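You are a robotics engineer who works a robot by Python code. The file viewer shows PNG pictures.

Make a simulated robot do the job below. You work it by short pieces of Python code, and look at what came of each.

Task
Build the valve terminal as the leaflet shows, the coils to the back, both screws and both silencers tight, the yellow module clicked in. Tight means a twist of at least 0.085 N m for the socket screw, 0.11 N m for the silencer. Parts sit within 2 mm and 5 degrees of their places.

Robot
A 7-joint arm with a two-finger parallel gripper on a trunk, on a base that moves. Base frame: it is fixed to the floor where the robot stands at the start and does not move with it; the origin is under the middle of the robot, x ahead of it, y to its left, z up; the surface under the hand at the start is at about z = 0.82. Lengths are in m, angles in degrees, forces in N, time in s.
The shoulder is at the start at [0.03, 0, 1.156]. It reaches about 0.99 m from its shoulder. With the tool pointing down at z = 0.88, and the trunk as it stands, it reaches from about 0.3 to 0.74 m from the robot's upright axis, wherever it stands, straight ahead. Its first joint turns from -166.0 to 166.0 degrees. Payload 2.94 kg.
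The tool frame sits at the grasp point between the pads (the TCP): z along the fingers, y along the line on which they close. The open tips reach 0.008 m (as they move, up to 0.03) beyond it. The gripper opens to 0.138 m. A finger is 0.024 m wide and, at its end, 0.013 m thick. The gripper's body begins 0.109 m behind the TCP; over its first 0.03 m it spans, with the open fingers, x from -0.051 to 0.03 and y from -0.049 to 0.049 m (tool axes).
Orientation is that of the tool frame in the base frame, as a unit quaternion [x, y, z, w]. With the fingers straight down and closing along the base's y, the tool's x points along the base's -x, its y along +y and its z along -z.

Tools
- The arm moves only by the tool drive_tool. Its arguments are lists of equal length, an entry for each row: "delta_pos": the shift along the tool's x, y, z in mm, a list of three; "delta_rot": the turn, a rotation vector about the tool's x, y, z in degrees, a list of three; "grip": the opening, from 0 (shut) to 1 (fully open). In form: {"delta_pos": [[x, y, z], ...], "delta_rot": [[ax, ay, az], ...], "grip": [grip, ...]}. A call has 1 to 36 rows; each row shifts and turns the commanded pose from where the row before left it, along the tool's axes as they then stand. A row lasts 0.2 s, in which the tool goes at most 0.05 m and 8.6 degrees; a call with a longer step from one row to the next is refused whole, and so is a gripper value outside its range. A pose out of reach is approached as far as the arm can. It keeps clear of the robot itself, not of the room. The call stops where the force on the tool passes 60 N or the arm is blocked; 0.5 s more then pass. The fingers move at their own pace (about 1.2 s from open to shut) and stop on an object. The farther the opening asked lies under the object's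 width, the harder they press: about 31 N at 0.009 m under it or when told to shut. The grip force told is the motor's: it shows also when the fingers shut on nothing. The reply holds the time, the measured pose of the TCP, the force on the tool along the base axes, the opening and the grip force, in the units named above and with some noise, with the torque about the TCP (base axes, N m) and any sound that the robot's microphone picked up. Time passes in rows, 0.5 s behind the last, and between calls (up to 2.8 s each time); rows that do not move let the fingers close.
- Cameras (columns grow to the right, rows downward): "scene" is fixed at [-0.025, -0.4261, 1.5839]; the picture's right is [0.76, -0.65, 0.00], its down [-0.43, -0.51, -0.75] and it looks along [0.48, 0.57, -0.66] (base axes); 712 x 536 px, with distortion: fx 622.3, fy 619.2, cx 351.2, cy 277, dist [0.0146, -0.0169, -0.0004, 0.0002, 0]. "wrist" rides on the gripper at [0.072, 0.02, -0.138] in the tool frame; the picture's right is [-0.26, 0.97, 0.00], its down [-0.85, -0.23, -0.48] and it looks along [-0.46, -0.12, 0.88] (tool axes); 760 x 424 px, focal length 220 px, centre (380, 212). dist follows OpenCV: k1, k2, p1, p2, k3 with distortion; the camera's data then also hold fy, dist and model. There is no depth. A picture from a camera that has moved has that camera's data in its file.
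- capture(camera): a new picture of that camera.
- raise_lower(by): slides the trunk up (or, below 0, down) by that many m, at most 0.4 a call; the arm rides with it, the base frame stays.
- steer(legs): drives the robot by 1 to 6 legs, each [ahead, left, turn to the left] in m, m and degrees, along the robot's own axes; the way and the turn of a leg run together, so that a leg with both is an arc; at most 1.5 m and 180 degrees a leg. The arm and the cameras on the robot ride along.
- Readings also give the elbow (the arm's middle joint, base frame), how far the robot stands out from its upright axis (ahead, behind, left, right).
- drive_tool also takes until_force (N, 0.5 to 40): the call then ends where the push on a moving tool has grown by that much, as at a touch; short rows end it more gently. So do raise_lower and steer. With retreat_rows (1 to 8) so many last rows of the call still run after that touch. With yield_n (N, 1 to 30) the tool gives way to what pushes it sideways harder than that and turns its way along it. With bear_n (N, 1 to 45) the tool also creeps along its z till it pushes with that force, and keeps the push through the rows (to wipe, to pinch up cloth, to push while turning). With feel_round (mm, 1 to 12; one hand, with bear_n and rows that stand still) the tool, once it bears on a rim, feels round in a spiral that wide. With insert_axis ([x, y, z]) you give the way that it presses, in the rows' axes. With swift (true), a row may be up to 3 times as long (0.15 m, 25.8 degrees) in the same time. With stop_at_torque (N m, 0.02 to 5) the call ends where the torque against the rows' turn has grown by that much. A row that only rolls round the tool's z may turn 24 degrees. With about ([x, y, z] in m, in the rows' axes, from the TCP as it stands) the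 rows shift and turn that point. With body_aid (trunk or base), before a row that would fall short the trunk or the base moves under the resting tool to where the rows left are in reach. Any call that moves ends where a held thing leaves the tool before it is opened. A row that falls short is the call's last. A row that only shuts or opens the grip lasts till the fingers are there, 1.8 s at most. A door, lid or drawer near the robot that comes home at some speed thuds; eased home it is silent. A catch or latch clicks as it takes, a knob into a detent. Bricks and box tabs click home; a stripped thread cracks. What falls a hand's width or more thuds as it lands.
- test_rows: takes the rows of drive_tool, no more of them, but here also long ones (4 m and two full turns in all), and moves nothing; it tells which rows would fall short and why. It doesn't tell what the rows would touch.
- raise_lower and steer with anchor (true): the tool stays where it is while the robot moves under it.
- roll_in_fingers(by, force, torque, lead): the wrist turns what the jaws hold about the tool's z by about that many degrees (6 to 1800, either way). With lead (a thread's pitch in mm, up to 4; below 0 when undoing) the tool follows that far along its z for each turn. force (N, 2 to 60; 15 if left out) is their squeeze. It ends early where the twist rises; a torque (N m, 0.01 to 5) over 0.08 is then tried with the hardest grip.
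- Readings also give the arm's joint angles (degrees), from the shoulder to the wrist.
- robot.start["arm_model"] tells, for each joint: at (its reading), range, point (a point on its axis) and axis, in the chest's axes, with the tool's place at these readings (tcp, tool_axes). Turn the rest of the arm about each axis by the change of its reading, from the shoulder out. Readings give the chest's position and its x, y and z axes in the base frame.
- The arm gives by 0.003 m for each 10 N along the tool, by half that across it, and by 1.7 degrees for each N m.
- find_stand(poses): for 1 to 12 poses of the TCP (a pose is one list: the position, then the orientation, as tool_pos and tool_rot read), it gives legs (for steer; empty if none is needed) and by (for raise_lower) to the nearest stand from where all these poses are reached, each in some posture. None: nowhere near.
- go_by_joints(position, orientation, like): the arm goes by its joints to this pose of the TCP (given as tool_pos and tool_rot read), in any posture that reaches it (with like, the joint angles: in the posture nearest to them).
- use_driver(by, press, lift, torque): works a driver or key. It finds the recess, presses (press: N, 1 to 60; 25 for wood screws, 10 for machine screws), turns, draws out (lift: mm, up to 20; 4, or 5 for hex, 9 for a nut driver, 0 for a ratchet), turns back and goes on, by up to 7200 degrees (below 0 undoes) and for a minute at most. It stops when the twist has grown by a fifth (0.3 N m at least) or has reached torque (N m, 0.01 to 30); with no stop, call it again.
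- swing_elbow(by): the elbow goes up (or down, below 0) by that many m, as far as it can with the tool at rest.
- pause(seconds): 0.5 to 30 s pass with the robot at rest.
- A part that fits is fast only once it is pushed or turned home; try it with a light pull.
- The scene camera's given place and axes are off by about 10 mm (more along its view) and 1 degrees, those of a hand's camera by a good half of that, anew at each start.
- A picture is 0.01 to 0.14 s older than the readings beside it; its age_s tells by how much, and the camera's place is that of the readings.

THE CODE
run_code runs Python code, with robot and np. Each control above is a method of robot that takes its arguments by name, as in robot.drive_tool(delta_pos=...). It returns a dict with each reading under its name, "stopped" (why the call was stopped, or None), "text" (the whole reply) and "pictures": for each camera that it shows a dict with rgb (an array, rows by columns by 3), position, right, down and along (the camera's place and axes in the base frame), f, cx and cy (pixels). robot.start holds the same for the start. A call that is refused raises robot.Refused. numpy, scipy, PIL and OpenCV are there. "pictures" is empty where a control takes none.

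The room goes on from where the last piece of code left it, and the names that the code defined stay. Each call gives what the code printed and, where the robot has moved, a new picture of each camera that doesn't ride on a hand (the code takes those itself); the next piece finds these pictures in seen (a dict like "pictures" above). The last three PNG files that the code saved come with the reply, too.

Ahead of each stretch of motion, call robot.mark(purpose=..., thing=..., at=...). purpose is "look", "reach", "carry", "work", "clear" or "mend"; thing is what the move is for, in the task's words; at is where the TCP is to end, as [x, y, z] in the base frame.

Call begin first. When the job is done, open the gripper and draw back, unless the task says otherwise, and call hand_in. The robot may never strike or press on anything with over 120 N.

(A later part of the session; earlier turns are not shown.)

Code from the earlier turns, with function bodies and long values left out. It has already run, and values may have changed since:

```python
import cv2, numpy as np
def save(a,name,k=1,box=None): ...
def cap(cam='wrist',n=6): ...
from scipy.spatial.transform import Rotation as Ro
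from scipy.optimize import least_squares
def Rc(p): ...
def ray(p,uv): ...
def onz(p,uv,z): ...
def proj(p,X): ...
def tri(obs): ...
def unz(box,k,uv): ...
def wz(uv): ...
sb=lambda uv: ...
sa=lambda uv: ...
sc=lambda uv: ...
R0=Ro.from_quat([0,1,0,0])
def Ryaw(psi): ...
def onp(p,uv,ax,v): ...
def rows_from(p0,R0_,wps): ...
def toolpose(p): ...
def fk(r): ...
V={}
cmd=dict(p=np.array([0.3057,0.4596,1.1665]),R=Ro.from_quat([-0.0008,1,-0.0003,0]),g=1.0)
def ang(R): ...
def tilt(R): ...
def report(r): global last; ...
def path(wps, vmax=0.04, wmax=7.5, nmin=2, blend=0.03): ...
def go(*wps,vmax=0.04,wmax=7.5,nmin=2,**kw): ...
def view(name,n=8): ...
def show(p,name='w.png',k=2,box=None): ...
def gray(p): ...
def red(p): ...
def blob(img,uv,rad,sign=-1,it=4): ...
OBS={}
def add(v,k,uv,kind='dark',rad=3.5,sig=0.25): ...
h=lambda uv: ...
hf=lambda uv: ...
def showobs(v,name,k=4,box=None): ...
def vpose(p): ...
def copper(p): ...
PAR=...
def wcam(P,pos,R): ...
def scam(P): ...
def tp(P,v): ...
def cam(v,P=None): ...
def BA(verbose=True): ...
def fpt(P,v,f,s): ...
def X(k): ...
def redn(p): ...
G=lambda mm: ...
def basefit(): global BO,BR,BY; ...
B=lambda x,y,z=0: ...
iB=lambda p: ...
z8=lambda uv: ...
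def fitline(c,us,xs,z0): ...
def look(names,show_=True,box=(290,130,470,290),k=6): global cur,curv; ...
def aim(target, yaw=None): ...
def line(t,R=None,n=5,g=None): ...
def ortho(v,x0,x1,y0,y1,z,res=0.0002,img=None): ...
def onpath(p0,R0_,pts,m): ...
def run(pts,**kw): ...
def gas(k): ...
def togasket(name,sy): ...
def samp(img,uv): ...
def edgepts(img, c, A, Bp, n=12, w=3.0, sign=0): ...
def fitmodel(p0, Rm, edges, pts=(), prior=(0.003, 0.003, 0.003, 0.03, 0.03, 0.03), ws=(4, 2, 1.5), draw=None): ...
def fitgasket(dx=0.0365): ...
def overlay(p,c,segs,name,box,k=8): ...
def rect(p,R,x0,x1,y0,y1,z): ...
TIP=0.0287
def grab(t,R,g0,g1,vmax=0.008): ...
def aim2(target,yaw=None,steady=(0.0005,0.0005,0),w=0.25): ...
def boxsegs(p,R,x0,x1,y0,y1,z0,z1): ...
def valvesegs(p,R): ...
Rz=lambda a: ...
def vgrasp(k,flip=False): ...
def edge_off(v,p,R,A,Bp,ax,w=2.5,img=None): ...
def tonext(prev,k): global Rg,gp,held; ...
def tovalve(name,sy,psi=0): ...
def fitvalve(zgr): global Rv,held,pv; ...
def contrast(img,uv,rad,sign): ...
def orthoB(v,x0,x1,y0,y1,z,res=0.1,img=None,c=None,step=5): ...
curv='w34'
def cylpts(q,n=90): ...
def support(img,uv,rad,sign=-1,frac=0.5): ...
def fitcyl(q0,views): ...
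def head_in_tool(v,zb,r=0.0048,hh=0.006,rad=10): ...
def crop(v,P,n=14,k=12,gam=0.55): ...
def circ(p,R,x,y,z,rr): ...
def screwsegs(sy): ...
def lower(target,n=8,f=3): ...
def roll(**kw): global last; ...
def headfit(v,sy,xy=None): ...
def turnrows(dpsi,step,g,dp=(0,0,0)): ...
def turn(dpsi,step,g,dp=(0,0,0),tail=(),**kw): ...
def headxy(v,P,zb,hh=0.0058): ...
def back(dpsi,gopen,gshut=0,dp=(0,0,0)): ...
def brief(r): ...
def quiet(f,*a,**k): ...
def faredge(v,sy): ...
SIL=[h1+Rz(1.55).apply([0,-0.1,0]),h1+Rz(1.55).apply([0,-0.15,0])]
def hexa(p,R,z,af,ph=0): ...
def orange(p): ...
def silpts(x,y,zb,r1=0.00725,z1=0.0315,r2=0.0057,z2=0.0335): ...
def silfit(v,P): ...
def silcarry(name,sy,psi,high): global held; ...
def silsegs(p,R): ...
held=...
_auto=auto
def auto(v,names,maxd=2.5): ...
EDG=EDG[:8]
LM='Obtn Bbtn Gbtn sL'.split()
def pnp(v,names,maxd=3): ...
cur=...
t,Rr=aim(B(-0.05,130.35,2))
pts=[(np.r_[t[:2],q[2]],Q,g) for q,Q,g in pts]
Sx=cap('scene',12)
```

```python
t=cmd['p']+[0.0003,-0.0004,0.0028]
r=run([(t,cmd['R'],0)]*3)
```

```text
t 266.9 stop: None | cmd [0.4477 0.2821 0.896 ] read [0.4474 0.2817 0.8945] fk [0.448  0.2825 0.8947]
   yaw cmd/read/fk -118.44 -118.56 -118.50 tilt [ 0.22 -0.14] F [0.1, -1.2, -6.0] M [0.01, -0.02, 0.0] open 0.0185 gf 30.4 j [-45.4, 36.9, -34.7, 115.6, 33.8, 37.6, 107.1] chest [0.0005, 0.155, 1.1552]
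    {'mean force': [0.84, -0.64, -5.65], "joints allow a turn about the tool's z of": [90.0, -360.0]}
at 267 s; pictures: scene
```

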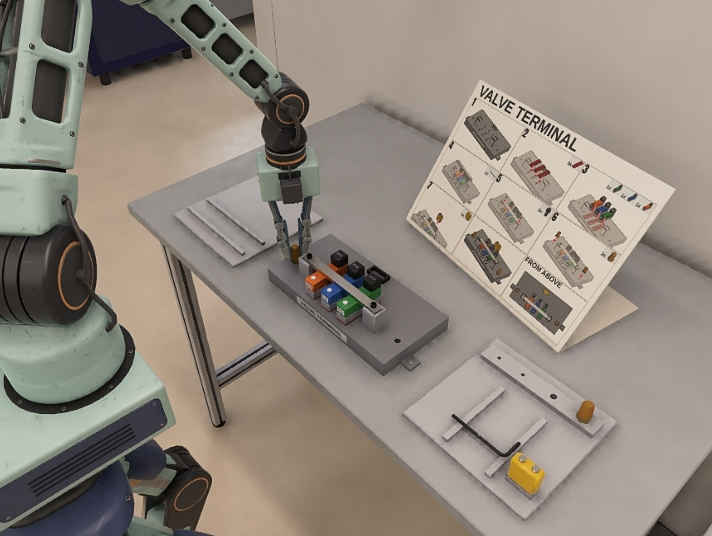

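```python
def back(dpsi,gopen,gshut=0,dp=(0,0,0),pre=(0,0,0)):
    p0=cmd['p'].copy();q=p0+np.array(pre);pts=[(q,cmd['R'],cmd['g'])] if np.any(pre) else []
    cmd['p']=q;pts+=[(q,cmd['R'],G(gopen))]+turnrows(dpsi,22,G(gopen),dp);cmd['p']=p0
    pts+=[pts[-1],(pts[-1][0],pts[-1][1],G(gshut))]
    return run(pts)
tot=240
for i in range(5):
    r=quiet(back,240,25,dp=(0,0,0 if i==0 else 0.0006),pre=(0,0,-0.0017) if i==0 else (0,0,0));brief(r)
    if r['stopped']: break
    r=quiet(turn,-240,13,0,dp=(0,0,-0.0006),stop_at_torque=0.10);brief(r)
    tot+=121.5-ang(Ro.from_quat(r['tool_rot']))[2];print('total',round(tot))
    if r['stopped']: break
look(LM,box=(335,150,425,235),k=8)
Sx=cap('scene',12);overlay(Sx,cam('s'),silsegs(B(-0.2,130.3,0),cur[1]*R0.inv()*Rz(-30)),'a.png',(272,228,322,272),16)
```

```text
stop None yaw 121.6 z 0.8948 F [-0.3, -0.4, -0.2] M [0.01, 0.02, 0.03] open 0.0185 []
  stop None yaw -118.8 z 0.8945 F [1.8, 2.9, -0.2] M [0.01, -0.01, 0.01] open 0.0185 []
total 480
  stop None yaw 121.7 z 0.8958 F [-1.3, 0.2, 0.2] M [0.0, 0.03, 0.03] open 0.018 []
  stop None yaw -118.3 z 0.8953 F [0.5, -0.7, -0.5] M [-0.02, 0.0, -0.02] open 0.018 []
total 720
  stop None yaw 121.7 z 0.8963 F [0.0, 2.7, 0.6] M [0.05, -0.02, 0.03] open 0.018 []
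  stop None yaw -118.3 z 0.8958 F [0.9, 0.6, 0.6] M [0.0, 0.06, 0.03] open 0.018 []
total 960
  stop None yaw 121.9 z 0.8961 F [2.2, -0.1, 0.5] M [0.03, 0.01, 0.03] open 0.018 []
  stop stopped in row 10: the torque grew by the amount asked; the commanded pose is now the measured one yaw 12.7 z 0.8965 F [1.3, -0.4, 0.3] M [0.01, -0.01, -0.1] open 0.0176 []
total 1069
w62 cam-tool [0.4476 0.2828 0.8968] yaw 12.77 [-0.08 -0.01]
pnp w62 ['Obtn', 'Bbtn', 'Gbtn', 'sL'] [ 0.3  0.1 -0.   0.1 -0.2 -0.1 -0.1  0.1] edges {0: -0.0, 1: -0.3, 2: 0.1, 3: 0.1, 4: 1.0, 5: -0.1, 6: 0.2, 7: -0.3} tool [0.4483 0.282  0.8971] yaw 12.69 [-0.03  0.06] d [-0.5 -0.9  0.2  1.1 -0.8 -1.2]
  tool in base [  0.14 130.35  46.47] held [  0.16 130.2    4.69] held yaw -18.87 cmd-actual [-0.6  0.1 -2.7]
at 298 s; pictures: scene, b.png, a.png
```

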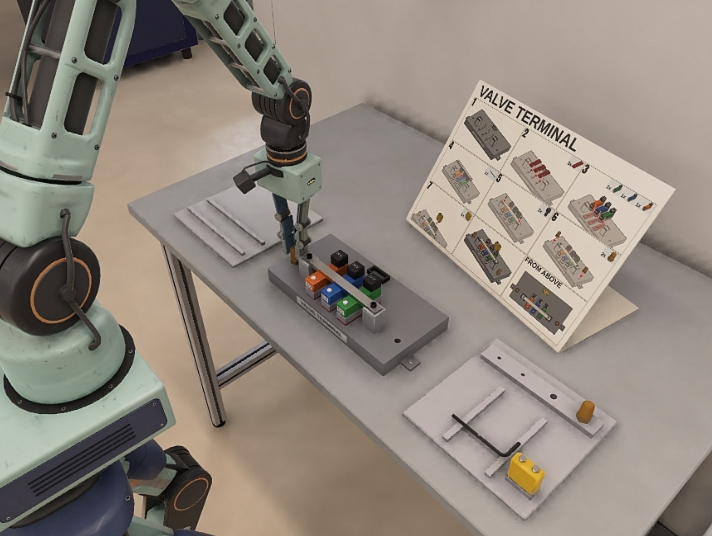

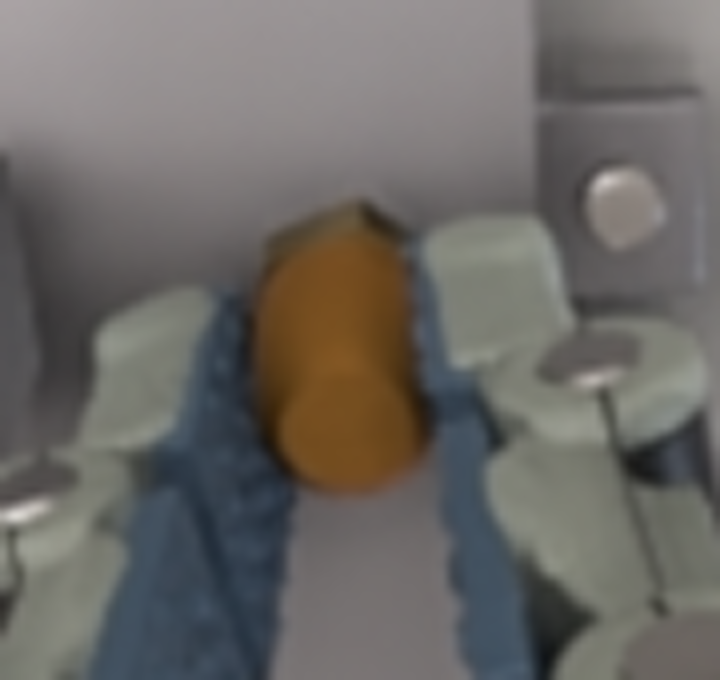

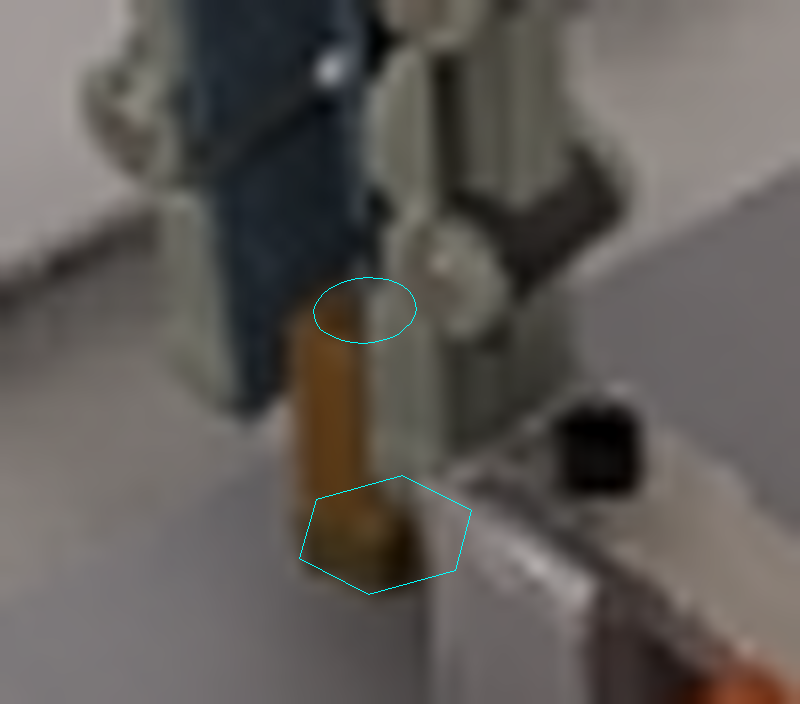

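```python
cmd['p']=cur[0].copy()
for i in range(8):
    r=turn(-1.5,2,0,tail=[0])
    if r['moment'][2]>0.175 or r['stopped']: break
```

```text
t 298.3 stop: None | cmd [0.4483 0.282  0.8971] read [0.4495 0.2827 0.8965] fk [0.4491 0.2829 0.8978]
   yaw cmd/read/fk 11.25 11.59 11.71 tilt [ 0.13 -0.1 ] F [2.0, -2.5, -0.3] M [0.03, -0.02, 0.12] open 0.0176 gf 31.3 j [-19.9, 31.6, -3.5, 115.3, 3.2, 33.1, 2.6] chest [0.0003, 0.1547, 1.1553]
    {"joints allow a turn about the tool's z of": [220.0, -230.0]}
t 298.9 stop: None | cmd [0.4483 0.282  0.8971] read [0.4496 0.2826 0.8965] fk [0.4498 0.2827 0.8979]
   yaw cmd/read/fk 9.75 10.21 10.15 tilt [-0.12  0.1 ] F [1.8, -2.3, 0.3] M [0.01, -0.02, 0.07] open 0.0176 gf 30.9 j [-20.0, 31.7, -3.8, 115.1, 3.7, 33.3, 3.6] chest [0.0003, 0.1548, 1.1553]
    {"joints allow a turn about the tool's z of": [220.0, -230.0]}
t 299.4 stop: None | cmd [0.4483 0.282  0.8971] read [0.4495 0.2826 0.8965] fk [0.4487 0.2836 0.8975]
   yaw cmd/read/fk 8.25 8.95 8.93 tilt [0.11 0.01] F [2.6, -0.8, -0.8] M [-0.04, -0.06, 0.13] open 0.0176 gf 30.4 j [-20.4, 31.6, -4.1, 115.4, 4.0, 33.0, 4.7] chest [0.0004, 0.1549, 1.1553]
    {"joints allow a turn about the tool's z of": [220.0, -230.0]}
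t 299.9 stop: None | cmd [0.4483 0.282  0.8971] read [0.4494 0.2826 0.8965] fk [0.4492 0.2823 0.8977]
   yaw cmd/read/fk 6.75 7.00 6.98 tilt [0.22 0.13] F [4.0, -1.0, -0.5] M [-0.02, -0.07, 0.13] open 0.0176 gf 31.2 j [-20.8, 31.5, -4.7, 115.6, 4.4, 32.7, 6.2] chest [0.0004, 0.1549, 1.1553]
    {"joints allow a turn about the tool's z of": [210.0, -230.0]}
t 300.5 stop: None | cmd [0.4483 0.282  0.8971] read [0.4495 0.2826 0.8965] fk [0.4492 0.283  0.8978]
   yaw cmd/read/fk 5.25 5.50 5.59 tilt [0. 0.] F [2.6, -1.5, 0.6] M [-0.05, -0.08, 0.13] open 0.0176 gf 30.5 j [-21.1, 31.7, -5.0, 115.2, 4.7, 33.3, 7.4] chest [0.0004, 0.1549, 1.1553]
    {"joints allow a turn about the tool's z of": [210.0, -240.0]}
t 301.0 stop: None | cmd [0.4483 0.282  0.8971] read [0.4493 0.2825 0.8965] fk [0.4495 0.2834 0.8981]
   yaw cmd/read/fk 3.75 4.36 4.27 tilt [0.23 0.01] F [2.9, -0.5, 2.5] M [0.01, -0.04, 0.13] open 0.0176 gf 30.8 j [-21.4, 31.6, -5.3, 115.4, 5.0, 32.9, 8.5] chest [0.0002, 0.1549, 1.1554]
    {"joints allow a turn about the tool's z of": [210.0, -240.0]}
t 301.6 stop: None | cmd [0.4483 0.282  0.8971] read [0.4492 0.2825 0.8965] fk [0.4492 0.283  0.8981]
   yaw cmd/read/fk 2.25 2.52 2.60 tilt [0.34 0.01] F [2.9, -1.8, 1.2] M [0.07, -0.03, 0.17] open 0.0176 gf 30.4 j [-21.7, 31.6, -5.7, 115.4, 5.4, 33.0, 9.8] chest [0.0001, 0.1548, 1.1553]
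    {"joints allow a turn about the tool's z of": [210.0, -240.0]}
t 302.2 stop: None | cmd [0.4483 0.282  0.8971] read [0.4493 0.2825 0.8965] fk [0.4491 0.2834 0.8979]
   yaw cmd/read/fk 0.75 1.26 1.30 tilt [0. 0.] F [2.4, -1.6, 2.3] M [-0.05, -0.01, 0.11] open 0.0176 gf 30.5 j [-22.0, 31.8, -6.0, 115.1, 5.7, 33.4, 10.9] chest [0.0, 0.1546, 1.1553]
    {"joints allow a turn about the tool's z of": [210.0, -240.0]}
at 302 s; pictures: scene
```

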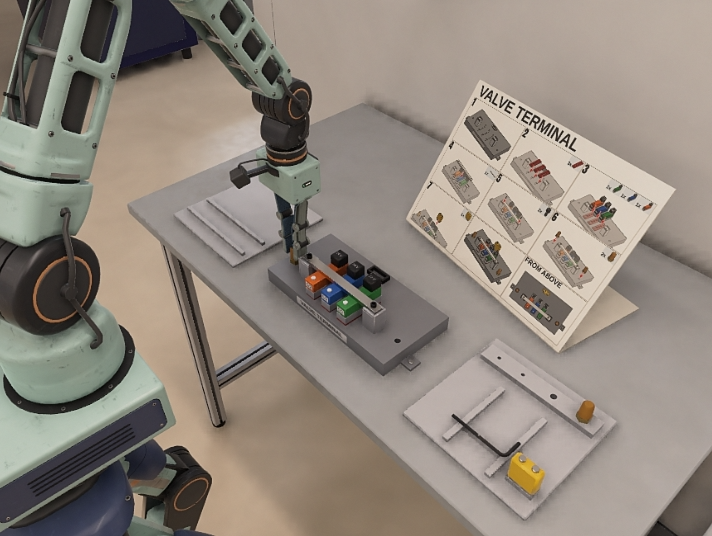

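```python
look(LM,False)
f=lambda v:cv2.resize(V[v]['rgb'][165:220,355:405],None,fx=14,fy=14,interpolation=cv2.INTER_CUBIC)
save(255*(np.clip(np.hstack([f('w62'),f(curv)]),0,255)/255)**0.75,'b.png')
```

```text
w63 cam-tool [0.4483 0.2822 0.8969] yaw 1.23 [-0.12 -0.08]
pnp w63 ['Obtn', 'Bbtn', 'Gbtn', 'sL'] [ 0.1  0.   0.  -0.  -0.1 -0.1 -0.1  0.1] edges {0: -0.1, 1: -0.4, 2: 0.1, 3: 0.1, 5: 0.0, 6: 0.2, 7: -0.1} tool [0.448 0.282 0.897] yaw 1.26 [0.   0.01] d [-0.8 -0.6  0.1  0.7 -0.8 -0. ]
  tool in base [ -0.14 130.28  46.41] held [ -0.13 130.09   4.63] held yaw -30.30 cmd-actual [0.3 0.1 0.1]
at 302 s; pictures: b.png
```

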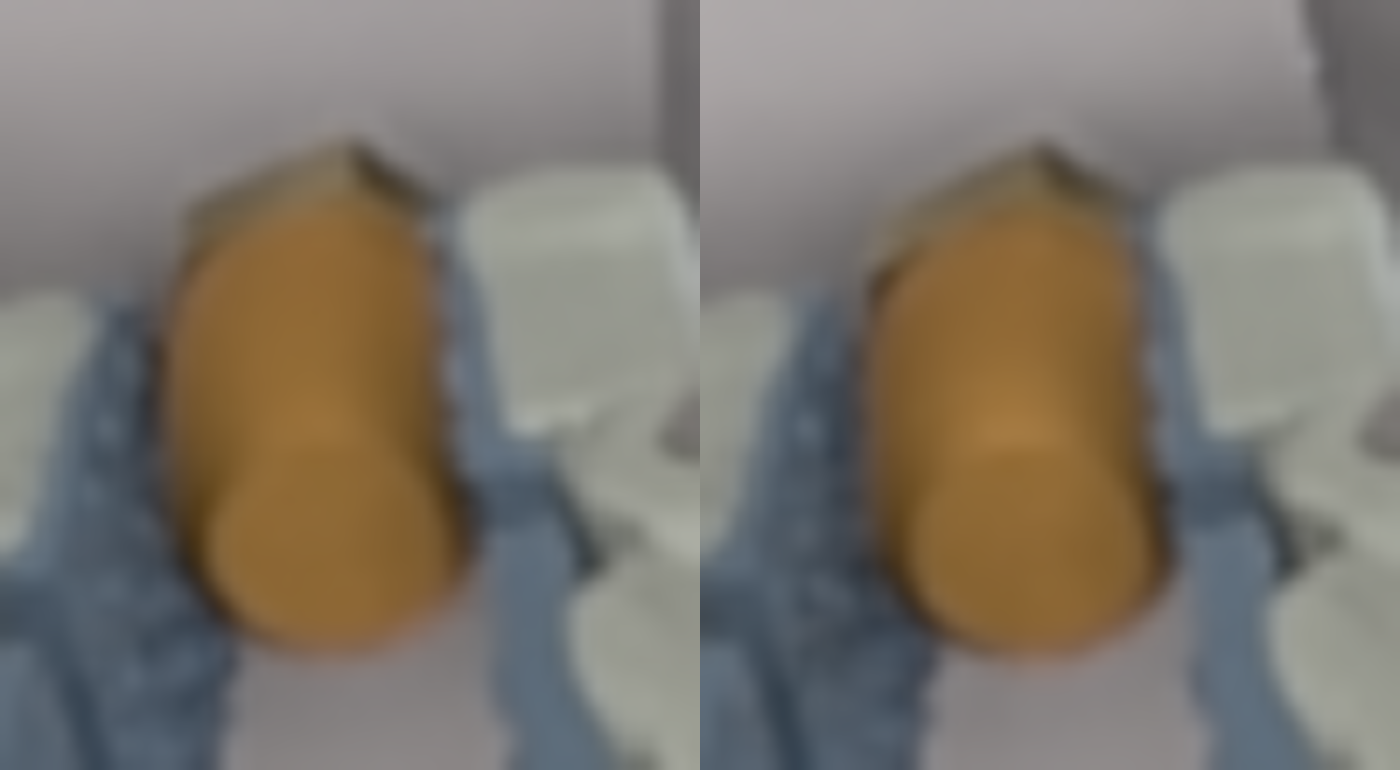

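```python
r=turn(-12,3,0,tail=[0,0])
r2=robot.pause(seconds=0.5);print(r2['moment'],r2['wrist_force'])
last=r2
look(LM,False)
save(255*(np.clip(np.hstack([f('w63'),f(curv)]),0,255)/255)**0.75,'b.png',0.7)
```

```text
t 303.4 stop: None | cmd [0.4483 0.282  0.8971] read [0.4485 0.2822 0.8973] fk [0.4491 0.2834 0.898 ]
   yaw cmd/read/fk -11.25 -10.55 -10.68 tilt [-0.01 -0.11] F [2.9, -1.8, 0.1] M [-0.05, -0.01, 0.22] open 0.0176 gf 30.6 j [-24.5, 31.9, -9.0, 115.2, 8.5, 33.5, 20.5] chest [0.0003, 0.1548, 1.1553]
    {'mean force': [1.9, -2.17, -0.41], "joints allow a turn about the tool's z of": [200.0, -250.0]}
[-0.07, -0.07, 0.18] [2.3, -2.1, 0.7]
w64 cam-tool [0.4477 0.282  0.8975] yaw -10.75 [-0.05 -0.11]
pnp w64 ['Obtn', 'Bbtn', 'Gbtn', 'sL'] [ 0.   0.  -0.  -0.1  0.  -0.2 -0.1  0.1] edges {0: -0.0, 1: 0.0, 2: -0.0, 3: 0.1, 5: -0.1, 6: 0.2, 7: -0.1} tool [0.4478 0.2821 0.8972] yaw -10.72 [ 0.02 -0.04] d [-0.5 -0.1 -0.3  0.2 -0.6  0.9]
  tool in base [ -0.38 130.45  46.62] held [ -0.41 130.22   4.85] held yaw -42.28 cmd-actual [ 0.5 -0.1 -0.2]
at 304 s; pictures: scene, b.png
```

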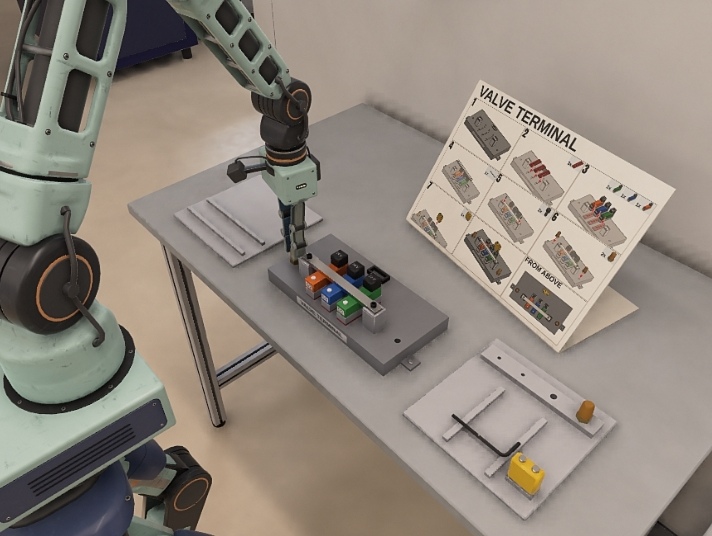

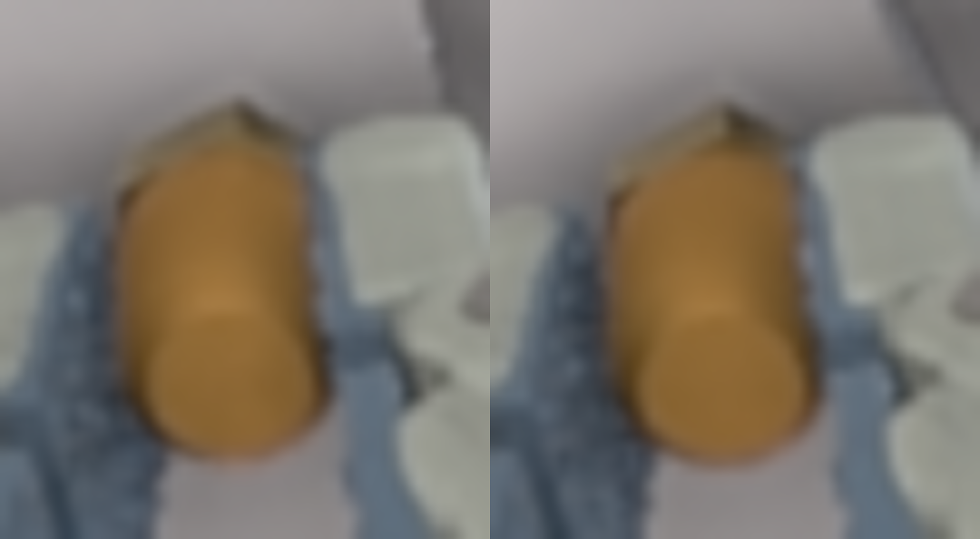

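```python
p=cmd['p'].copy();Rr=cmd['R']
robot.mark(purpose='clear',thing='first silencer',at=p.tolist())
r=run([(p,Rr,G(25))])
gp=SIL[1]+[0.0013,-0.0002,0.012+TIP+0.0005];Rg=Ryaw(BY+30)
robot.mark(purpose='reach',thing='second silencer',at=gp.tolist())
held=dict(p=np.zeros(3),yaw=0)
pts=path([(p+[0,0,0.035],Rr,G(25)),(p+[0.004,-0.02,0.06],Ryaw(-9),G(28)),([0.51,0.0,0.96],Ryaw(15),G(30)),(gp+[-0.006,0.025,0.055],Rg,G(30)),(gp+[0,0.001,0.03],Rg,G(30)),(gp+[0,0,0.006],Rg,G(30))],vmax=0.036,wmax=8.4)
pts+=[(gp+[0,0,0.002],Rg,G(30)),(gp,Rg,G(30)),(gp,Rg,G(30))]
tr=robot.test_rows(**rows_from(cmd['p'],cmd['R'],pts));print(tr['text'])
if 'every row' in tr['text']:
    r=run(pts);look([],False)
    sp=silfit(curv,SIL[1])
    overlay(V[curv],cam(curv),silsegs(sp,Rz(1.55)),'b.png',(320,150,440,250),7);show(V[curv])
```

```text
t 304.5 stop: None | cmd [0.4483 0.282  0.8971] read [0.4483 0.2825 0.8973] fk [0.4492 0.2829 0.8981]
   yaw cmd/read/fk -11.25 -11.25 -11.24 tilt [0. 0.] F [-0.6, 0.6, 0.1] M [0.02, 0.01, -0.03] open 0.0243 gf 0.1 j [-24.5, 31.9, -9.1, 115.2, 8.6, 33.5, 20.9] chest [0.0001, 0.1549, 1.1553]
    {'mean force': [0.63, -0.95, -0.18], "joints allow a turn about the tool's z of": [200.0, -250.0]}
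every row is in reach
t 309.0 stop: None | cmd [ 0.5646 -0.25    0.8796] read [ 0.5656 -0.2474  0.8799] fk [ 0.5658 -0.2473  0.8791]
   yaw cmd/read/fk 31.56 31.80 31.90 tilt [ 0.03 -0.11] F [-0.1, 0.2, 0.3] M [-0.01, 0.03, -0.01] open 0.0287 gf 0.0 j [35.8, 65.2, -2.7, 51.1, 2.6, 63.8, -69.9] chest [0.0002, 0.1549, 1.1553]
    {"joints allow a turn about the tool's z of": [260.0, -110.0]}
w65 cam-tool [ 0.5646 -0.2488  0.88  ] yaw 31.81 [-0.04 -0.18]
no landmarks [ 0.5652 -0.248   0.8798]
  tool in base [ 102.57 -402.63   29.17] held [ 102.57 -402.63   29.17] held yaw 30.27 cmd-actual [-0.7 -2.1 -0.2]
sil [ 0.5643 -0.2487  0.0002] rms 0.43 rel tool [-0.9143 -0.6944]
at 309 s; pictures: scene, b.png, w.png
```

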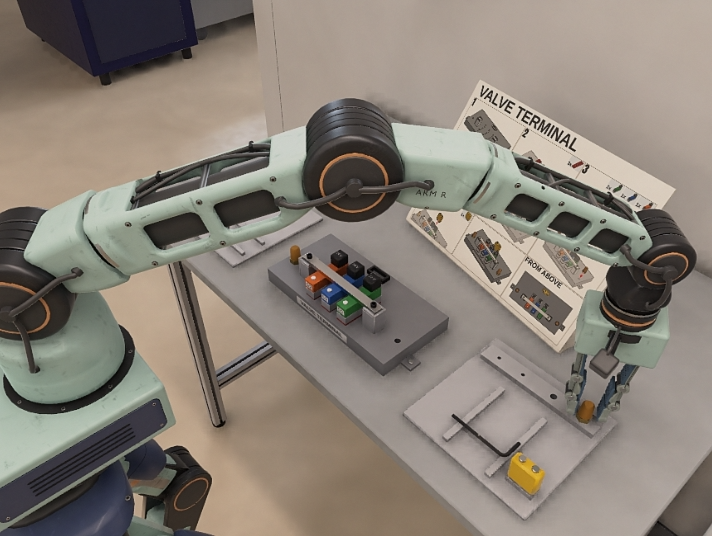

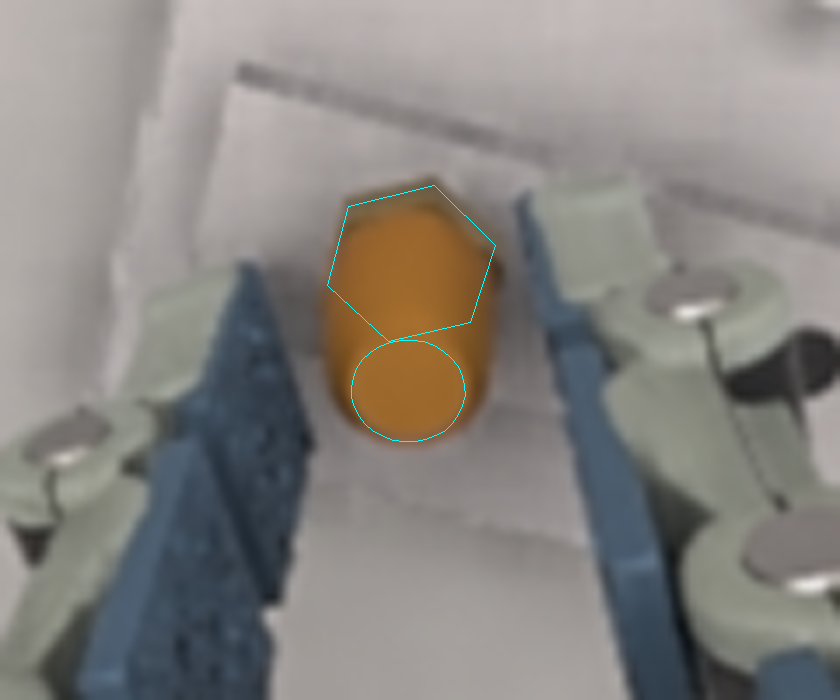

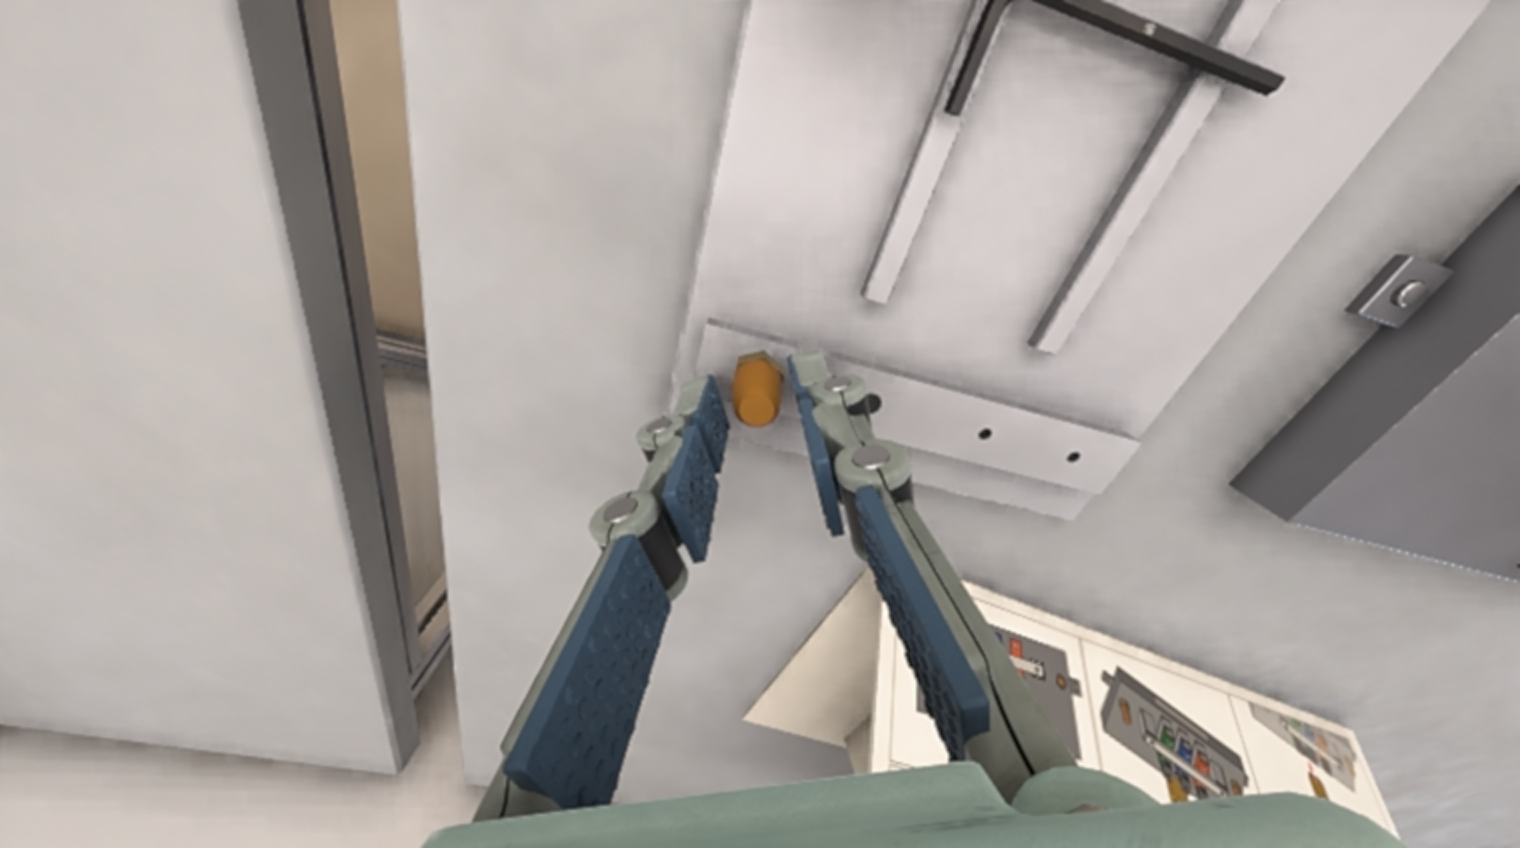

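```python
t=cmd['p']+[-0.0008,-0.0007,0]
r=run([(t,Rg,G(24)),(t,Rg,G(21)),(t,Rg,G(21)),(t,Rg,0)])
look([],False);zs=(cur[0][2]+V['w65']['vp'][0][2])/2-0.8384
if r['opening']>0.01:
    def silcarry(name,sy,psi):
        t=cmd['p'].copy();Rg=cmd['R']
        tt=B(-0.1,sy,41.5+11)+[0.0003,-0.0008,0];Rb=Ryaw(BY+psi)
        robot.mark(purpose='carry',thing=name,at=B(0,sy,44).tolist())
        pts=[(t+[0,0,z],Rg,0) for z in (0.004,0.011)];p0=cmd['p'].copy();cmd['p']=pts[-1][0]
        w=[(t+[-0.015,0.025,0.05],Ryaw(42),0),(tt+[0.012,-0.028,0.03],Rb,0),(tt+[0.001,-0.004,0.012],Rb,0),(tt,Rb,0)]
        pts+=path([(t+[0,0,0.025],Rg,0)]+w,vmax=0.028,wmax=8.4);cmd['p']=p0
        return run(pts+[pts[-1]]*2)
    silcarry('second silencer',-130.2,120)
    held=dict(p=np.array([0,-0.0002,zs]),yaw=-30)
    LM='Obtn Bbtn Gbtn sR'.split()
    look(LM,False);show(V[curv])
    overlay(V[curv],cam(curv),silsegs(cur[0]+cur[1].apply(held['p']),cur[1]*R0.inv()*Rz(-30))+[circ(BO,BR,-0.2,-130.3,0,4.5)],'b.png',(340,160,420,230),12)
```

```text
t 310.1 stop: None | cmd [ 0.5638 -0.2507  0.8796] read [ 0.5658 -0.2493  0.8786] fk [ 0.5654 -0.2498  0.8803]
   yaw cmd/read/fk 31.56 31.80 31.81 tilt [0. 0.] F [-0.2, 0.5, 0.0] M [-0.02, 0.01, 0.0] open 0.0184 gf 30.7 j [36.0, 65.3, -2.7, 50.7, 2.6, 64.0, -70.0] chest [0.0001, 0.155, 1.1553]
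    {'mean force': [-0.29, 0.42, -0.01], "joints allow a turn about the tool's z of": [260.0, -110.0]}
w66 cam-tool [ 0.5648 -0.2489  0.8796] yaw 31.73 [ 0.01 -0.11]
no landmarks [ 0.5653 -0.2492  0.8793]
  tool in base [ 102.65 -403.91   28.73] held [ 102.65 -403.91   28.73] held yaw 30.22 cmd-actual [-1.6 -1.5  0.3]
t 314.0 stop: None | cmd [0.4555 0.0208 0.9031] read [0.4555 0.0212 0.9022] fk [0.4555 0.0199 0.9034]
   yaw cmd/read/fk 121.56 121.69 121.68 tilt [-0.19  0.37] F [-0.1, 0.1, -0.9] M [0.0, 0.02, 0.01] open 0.0184 gf 30.5 j [31.6, 33.0, 16.7, 113.2, -14.9, 36.1, -126.9] chest [0.0001, 0.155, 1.1553]
    {'mean force': [-0.28, 0.14, -0.59], "joints allow a turn about the tool's z of": [360.0, -80.0]}
w67 cam-tool [0.4554 0.0188 0.9026] yaw 121.77 [-0.14  0.33]
pnp w67 ['Obtn', 'Bbtn', 'Gbtn', 'sR'] [-0.2  0.1 -0.3  0.2  0.  -0.2 -0.9  0.2] edges {0: -0.5, 1: -0.9, 2: -0.0, 3: -0.4, 4: -0.2, 5: 0.1, 6: 0.1, 7: 0.3} tool [0.4549 0.0189 0.9025] yaw 121.65 [-0.28  0.36] d [-0.6 -1.1 -0.1  0.2  2.1 -1. ]
  tool in base [  -0.49 -132.88   51.9 ] held [  -0.51 -132.51   10.75] held yaw 90.09 cmd-actual [0.6 1.9 0.6]
at 314 s; pictures: scene, w.png, b.png
```

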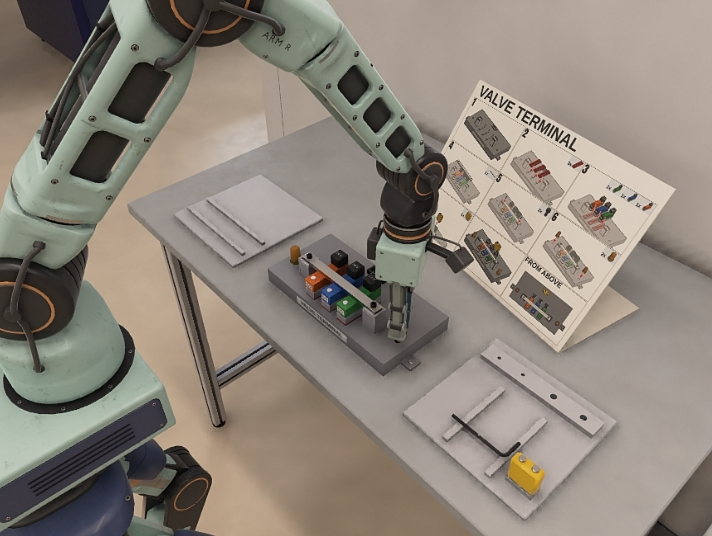

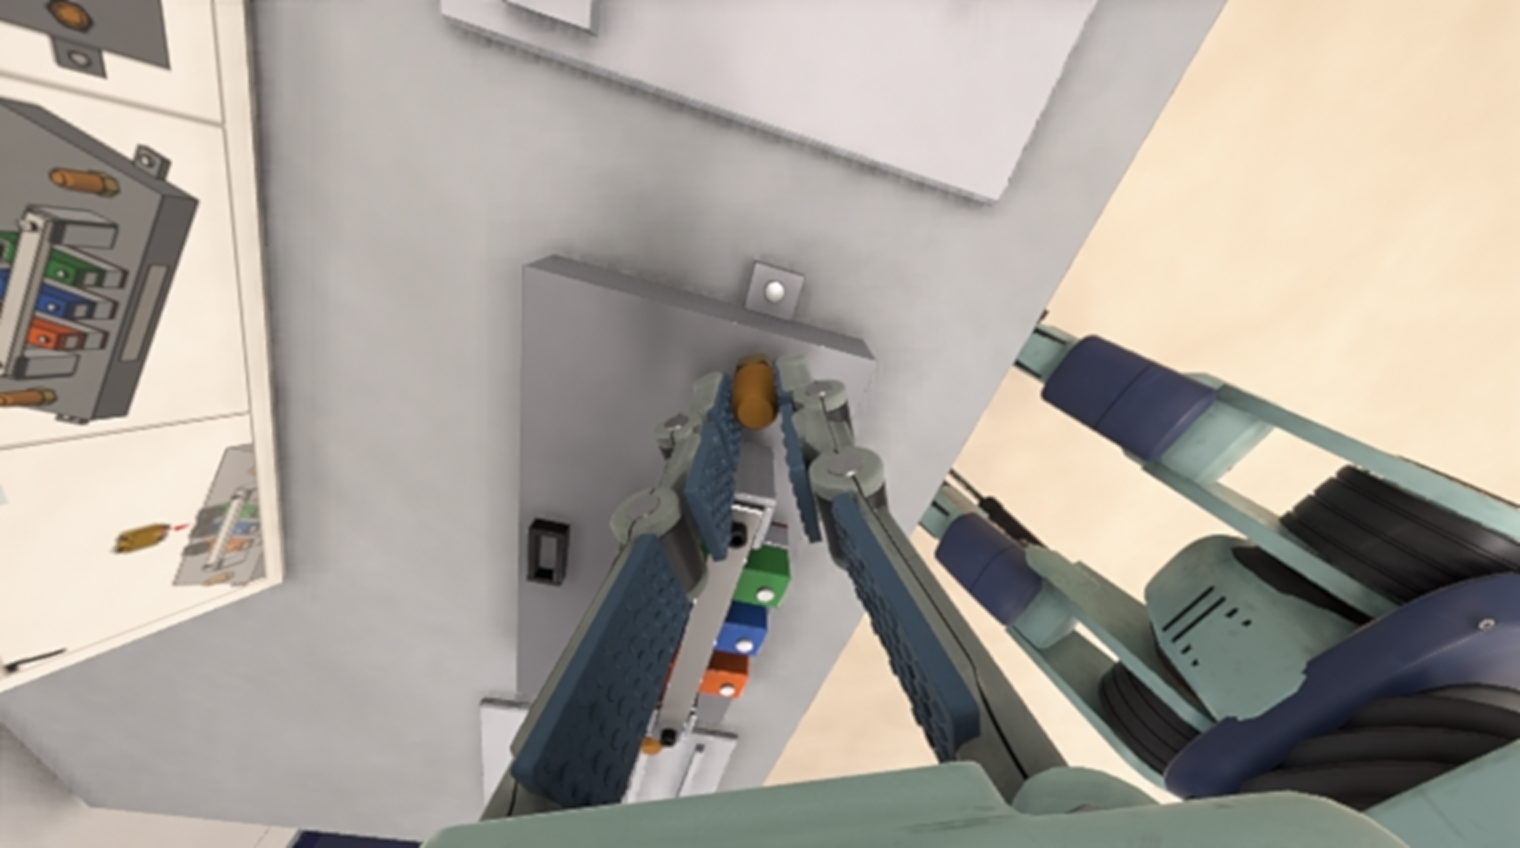

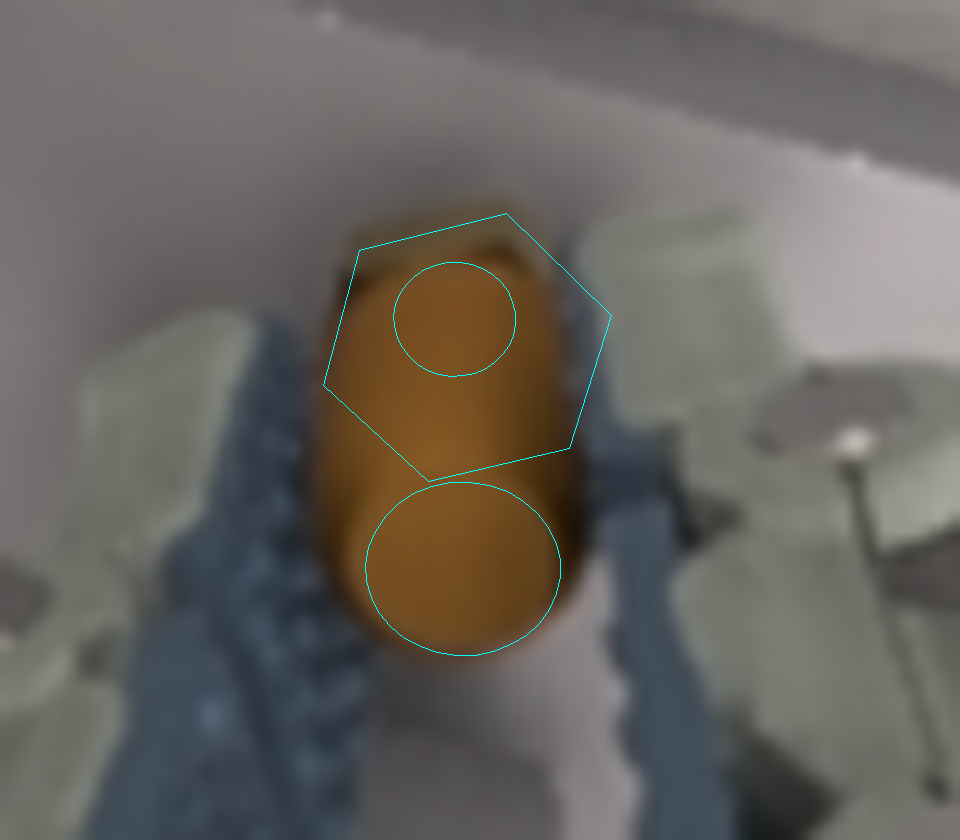

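```python
held['p']=np.array([0.0005,-0.0003,zs])
t,Rr=aim2(B(-0.15,-130.3,8.5),None,steady=(0.0005,0.0,0),w=0.3)
r=run(line(t,Rr,2)+[(t,Rr,0)]*2)
look(LM,False)
e=iB(cur[0]+cur[1].apply(held['p']))[:2]-[-0.15,-130.3]
if np.linalg.norm(e)<1.6:
    t,Rr=aim(B(-0.15,-130.3,0.5))
    pts=line(t,Rr,7);pts=[(np.r_[t[:2],q[2]],Q,g) for q,Q,g in pts]
    r=run(pts,until_force=3)
    look(LM,box=(335,150,425,235),k=8)
```

```text
t 315.0 stop: None | cmd [0.4553 0.022  0.9004] read [0.4557 0.022  0.9003] fk [0.4557 0.0216 0.9014]
   yaw cmd/read/fk 121.56 121.69 121.59 tilt [-0.19  0.37] F [0.7, 0.3, -0.2] M [-0.03, -0.02, -0.02] open 0.0184 gf 30.9 j [31.3, 33.2, 16.6, 113.3, -15.0, 35.8, -126.5] chest [0.0001, 0.1549, 1.1553]
    {'mean force': [0.07, 0.22, -0.08], "joints allow a turn about the tool's z of": [360.0, -80.0]}
w68 cam-tool [0.4562 0.0207 0.901 ] yaw 121.68 [-0.16  0.39]
pnp w68 ['Obtn', 'Bbtn', 'Gbtn', 'sR'] [-0.4 -0.  -0.1  0.1 -0.3 -0.  -0.4  0.2] edges {0: -0.3, 1: -0.1, 2: -0.2, 3: -0.5, 4: -0.2, 5: -0.3, 6: 0.2, 7: 0.2} tool [0.4551 0.0206 0.9005] yaw 121.60 [-0.32  0.42] d [-0.8 -0.8 -0.3  0.9  2.7 -1. ]
  tool in base [  -0.18 -131.13   49.86] held [   0.1  -131.11    8.71] held yaw 90.04 cmd-actual [ 0.2  1.4 -0. ]
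t 316.9 stop: stopped in row 7: the force on the tool changed by as much as was asked; the commanded pose now lies on the row's line, as far along as the tool got | cmd [0.4551 0.0228 0.8947] read [0.4547 0.0243 0.8949] fk [0.4548 0.0242 0.8947]
   yaw cmd/read/fk 121.56 121.59 121.69 tilt [-0.24  0.27] F [-0.9, 0.2, -1.0] M [0.01, -0.01, -0.01] open 0.0184 gf 31.0 j [30.9, 33.9, 16.4, 113.6, -15.4, 34.9, -126.0] chest [0.0001, 0.155, 1.1553]
    {"joints allow a turn about the tool's z of": [360.0, -80.0], 'stopped in row 7': "the force on the tool changed by as much as was asked; the commanded pose now lies on the row's line, as far along as the tool got"}
w69 cam-tool [0.4551 0.0229 0.894 ] yaw 121.61 [-0.17  0.33]
pnp w69 ['Obtn', 'Bbtn', 'Gbtn', 'sR'] [-0.2  0.1 -0.1  0.4 -0.1  0.2 -0.5  0.2] edges {0: -0.7, 1: 0.1, 2: 0.0, 3: -0.4, 4: 0.5, 5: 1.4, 6: 0.2, 7: 0.3} tool [0.4544 0.0226 0.8942] yaw 121.58 [-0.33  0.25] d [-0.5 -1.1 -0.3 -1.5  2.1 -0.9]
  tool in base [  -0.87 -129.11   43.59] held [  -0.59 -129.21    2.43] held yaw 90.02 cmd-actual [0.7 0.2 0.5]
at 317 s; pictures: scene, b.png
```

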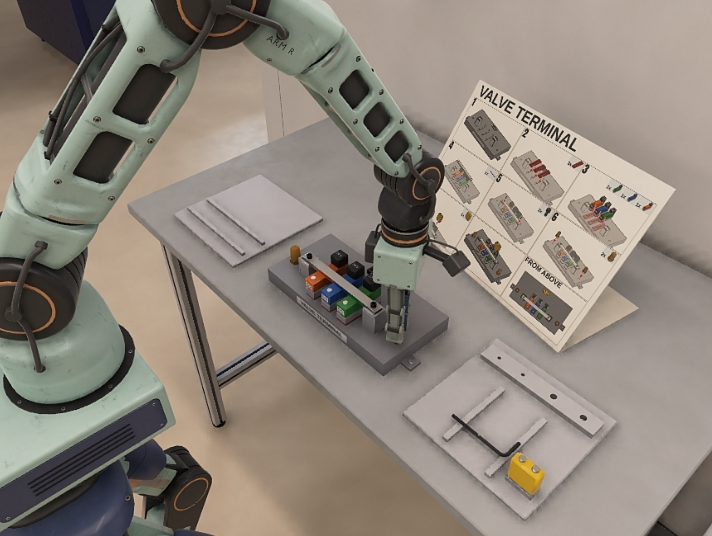

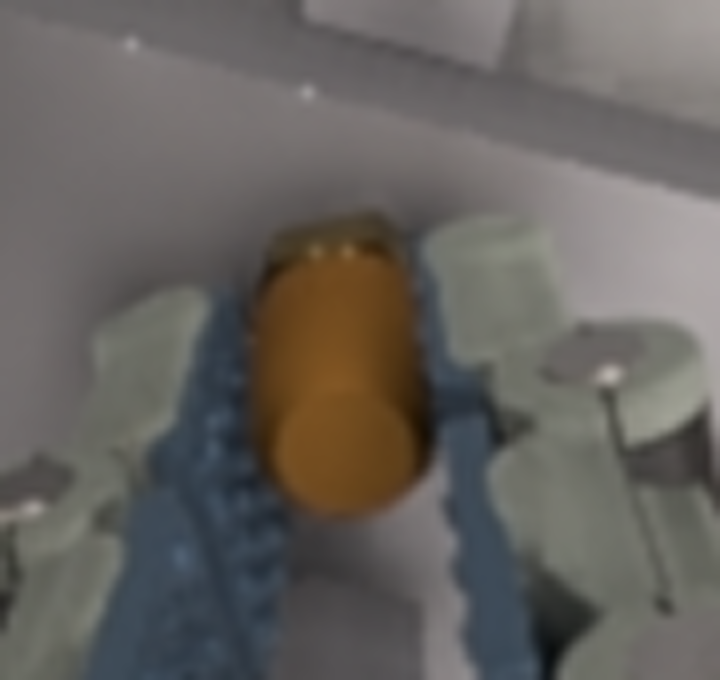

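```python
robot.mark(purpose='work',thing='second silencer',at=B(0,-130.3,43).tolist())
p0=cmd['p'].copy();q=p0+BR.apply([0.0004,-0.001,0]);cmd['p']=q
pts=[(q,cmd['R'],0)]+turnrows(-240,15,0,(0,0,-0.0013));cmd['p']=p0
r=run(pts,stop_at_torque=0.09)
if not r['stopped']:
    t=cmd['p']+[0,0,0.0028]
    r=run([(t,cmd['R'],0)]*3)
look(LM,box=(335,150,425,235),k=8)
```

```text
t 320.6 stop: None | cmd [0.4555 0.0219 0.8934] read [0.4552 0.0203 0.8938] fk [0.4551 0.0215 0.8945]
   yaw cmd/read/fk -118.44 -118.31 -118.32 tilt [0.04 0.16] F [-1.8, -1.5, 1.9] M [-0.09, 0.03, 0.01] open 0.0184 gf 30.9 j [-16.2, 40.9, -42.2, 113.7, 41.6, 41.6, 66.6] chest [-0.0002, 0.1549, 1.1556]
    {"joints allow a turn about the tool's z of": [120.0, -320.0]}
t 321.2 stop: None | cmd [0.4555 0.0219 0.8962] read [0.4552 0.0204 0.8938] fk [0.4546 0.0216 0.8943]
   yaw cmd/read/fk -118.44 -118.41 -118.37 tilt [-0.04 -0.16] F [-1.6, -3.1, -5.4] M [-0.03, -0.01, 0.05] open 0.0184 gf 30.7 j [-16.5, 40.9, -42.4, 113.8, 41.4, 41.6, 66.9] chest [0.0004, 0.1547, 1.1554]
    {'mean force': [-0.68, -1.94, -5.14], "joints allow a turn about the tool's z of": [120.0, -320.0]}
w70 cam-tool [0.4554 0.0205 0.894 ] yaw -118.49 [-0.1  -0.11]
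pnp w70 ['Bbtn', 'Gbtn', 'sR'] [ 0.2 -0.6  0.   0.  -0.2  0.1] edges {1: -0.6, 3: 0.1, 6: -0.1, 7: 0.6} tool [0.4551 0.0207 0.8934] yaw -118.50 [-0.11 -0.2 ] d [-0.1  0.  -0.6 -1.2  0.5 -1.4]
  tool in base [  -0.21 -131.07   42.8 ] held [  -0.31 -130.63    1.64] held yaw -150.06 cmd-actual [0.4 1.2 2.8]
at 321 s; pictures: scene, b.png
```

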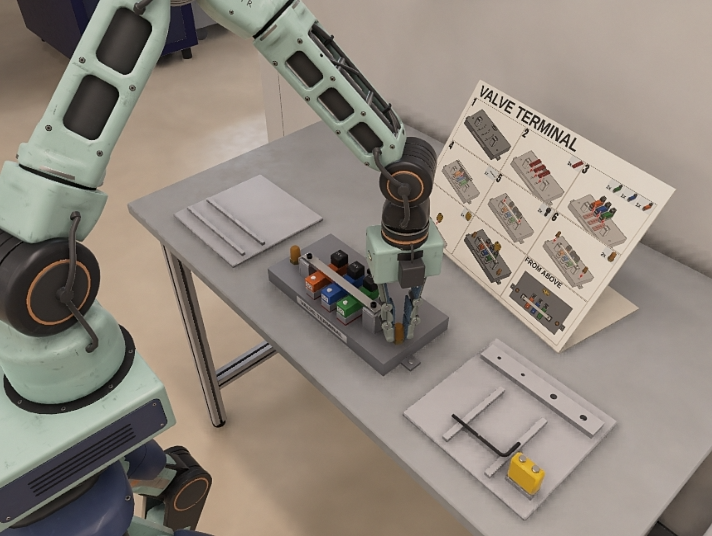

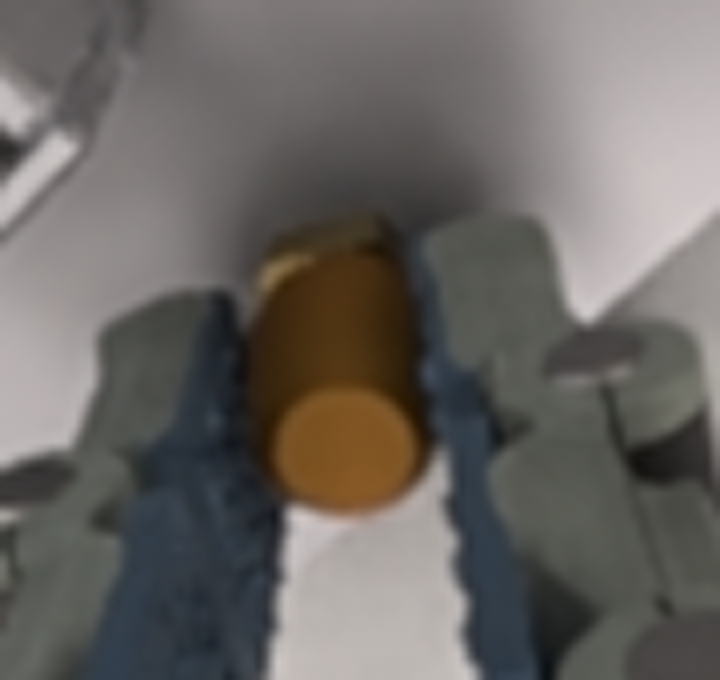

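```python
tot=240
for i in range(5):
    lastone=i>=3
    r=quiet(back,240 if not lastone else 210,25,dp=(0,0,0 if i==0 else 0.0004),pre=(-0.0002,-0.0003,-0.0017) if i==0 else (0,0,0));brief(r)
    if r['stopped']: break
    y0=ang(Ro.from_quat(r['tool_rot']))[2]
    if lastone: r=quiet(turn,-210,7,0,dp=(0,0,-0.0005),stop_at_torque=0.17)
    else: r=quiet(turn,-240,15,0,dp=(0,0,-0.0006),stop_at_torque=0.10)
    brief(r);tot+=y0-ang(Ro.from_quat(r['tool_rot']))[2];print('total',round(tot))
    if r['stopped']: break
look(LM,box=(335,150,425,235),k=8)
Sx=cap('scene',12);overlay(Sx,cam('s'),silsegs(B(-0.2,-130.3,0),cur[1]*R0.inv()*Rz(-30)),'a.png',(372,308,422,352),16)
```

```text
stop None yaw 121.8 z 0.8948 F [1.4, 1.0, -0.4] M [0.02, -0.06, 0.04] open 0.0184 []
  stop None yaw -118.6 z 0.8945 F [-1.5, 3.6, 0.3] M [0.05, -0.09, 0.03] open 0.0184 []
total 480
  stop None yaw 122.1 z 0.8945 F [1.0, -0.1, 0.6] M [0.02, -0.08, 0.0] open 0.0184 []
  stop None yaw -118.3 z 0.8937 F [0.3, 4.3, 0.5] M [0.1, -0.17, 0.02] open 0.0184 []
total 721
  stop None yaw 122.1 z 0.8947 F [0.5, 0.4, -0.2] M [-0.02, 0.02, 0.01] open 0.018 []
  stop None yaw -118.4 z 0.893 F [-0.6, 2.6, 0.5] M [0.12, -0.04, 0.01] open 0.018 []
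total 961
  stop None yaw 91.6 z 0.8935 F [1.8, -0.8, 0.2] M [0.01, -0.06, 0.04] open 0.0183 []
  stop stopped in row 18: the torque grew by the amount asked; the commanded pose is now the measured one yaw -28.9 z 0.8927 F [-0.3, 0.5, 0.1] M [-0.03, 0.02, -0.18] open 0.0181 []
total 1082
w71 cam-tool [0.456  0.0224 0.8944] yaw -28.91 [-0.26  0.2 ]
pnp w71 ['Gbtn', 'sR'] [ 0.1  0.1 -0.1 -0.3] edges {1: 0.1, 2: 0.1, 3: 0.2, 6: 0.2, 7: 0.1} tool [0.4551 0.022  0.8932] yaw -28.88 [-0.13  0.19] d [-1.  -0.6 -0.4 -0.3 -0.5 -0.1]
  tool in base [  -0.19 -129.77   42.55] held [  -0.86 -129.64    1.4 ] held yaw -60.44 cmd-actual [ 0.2 -0.4  0.7]
at 352 s; pictures: scene, b.png, a.png
```

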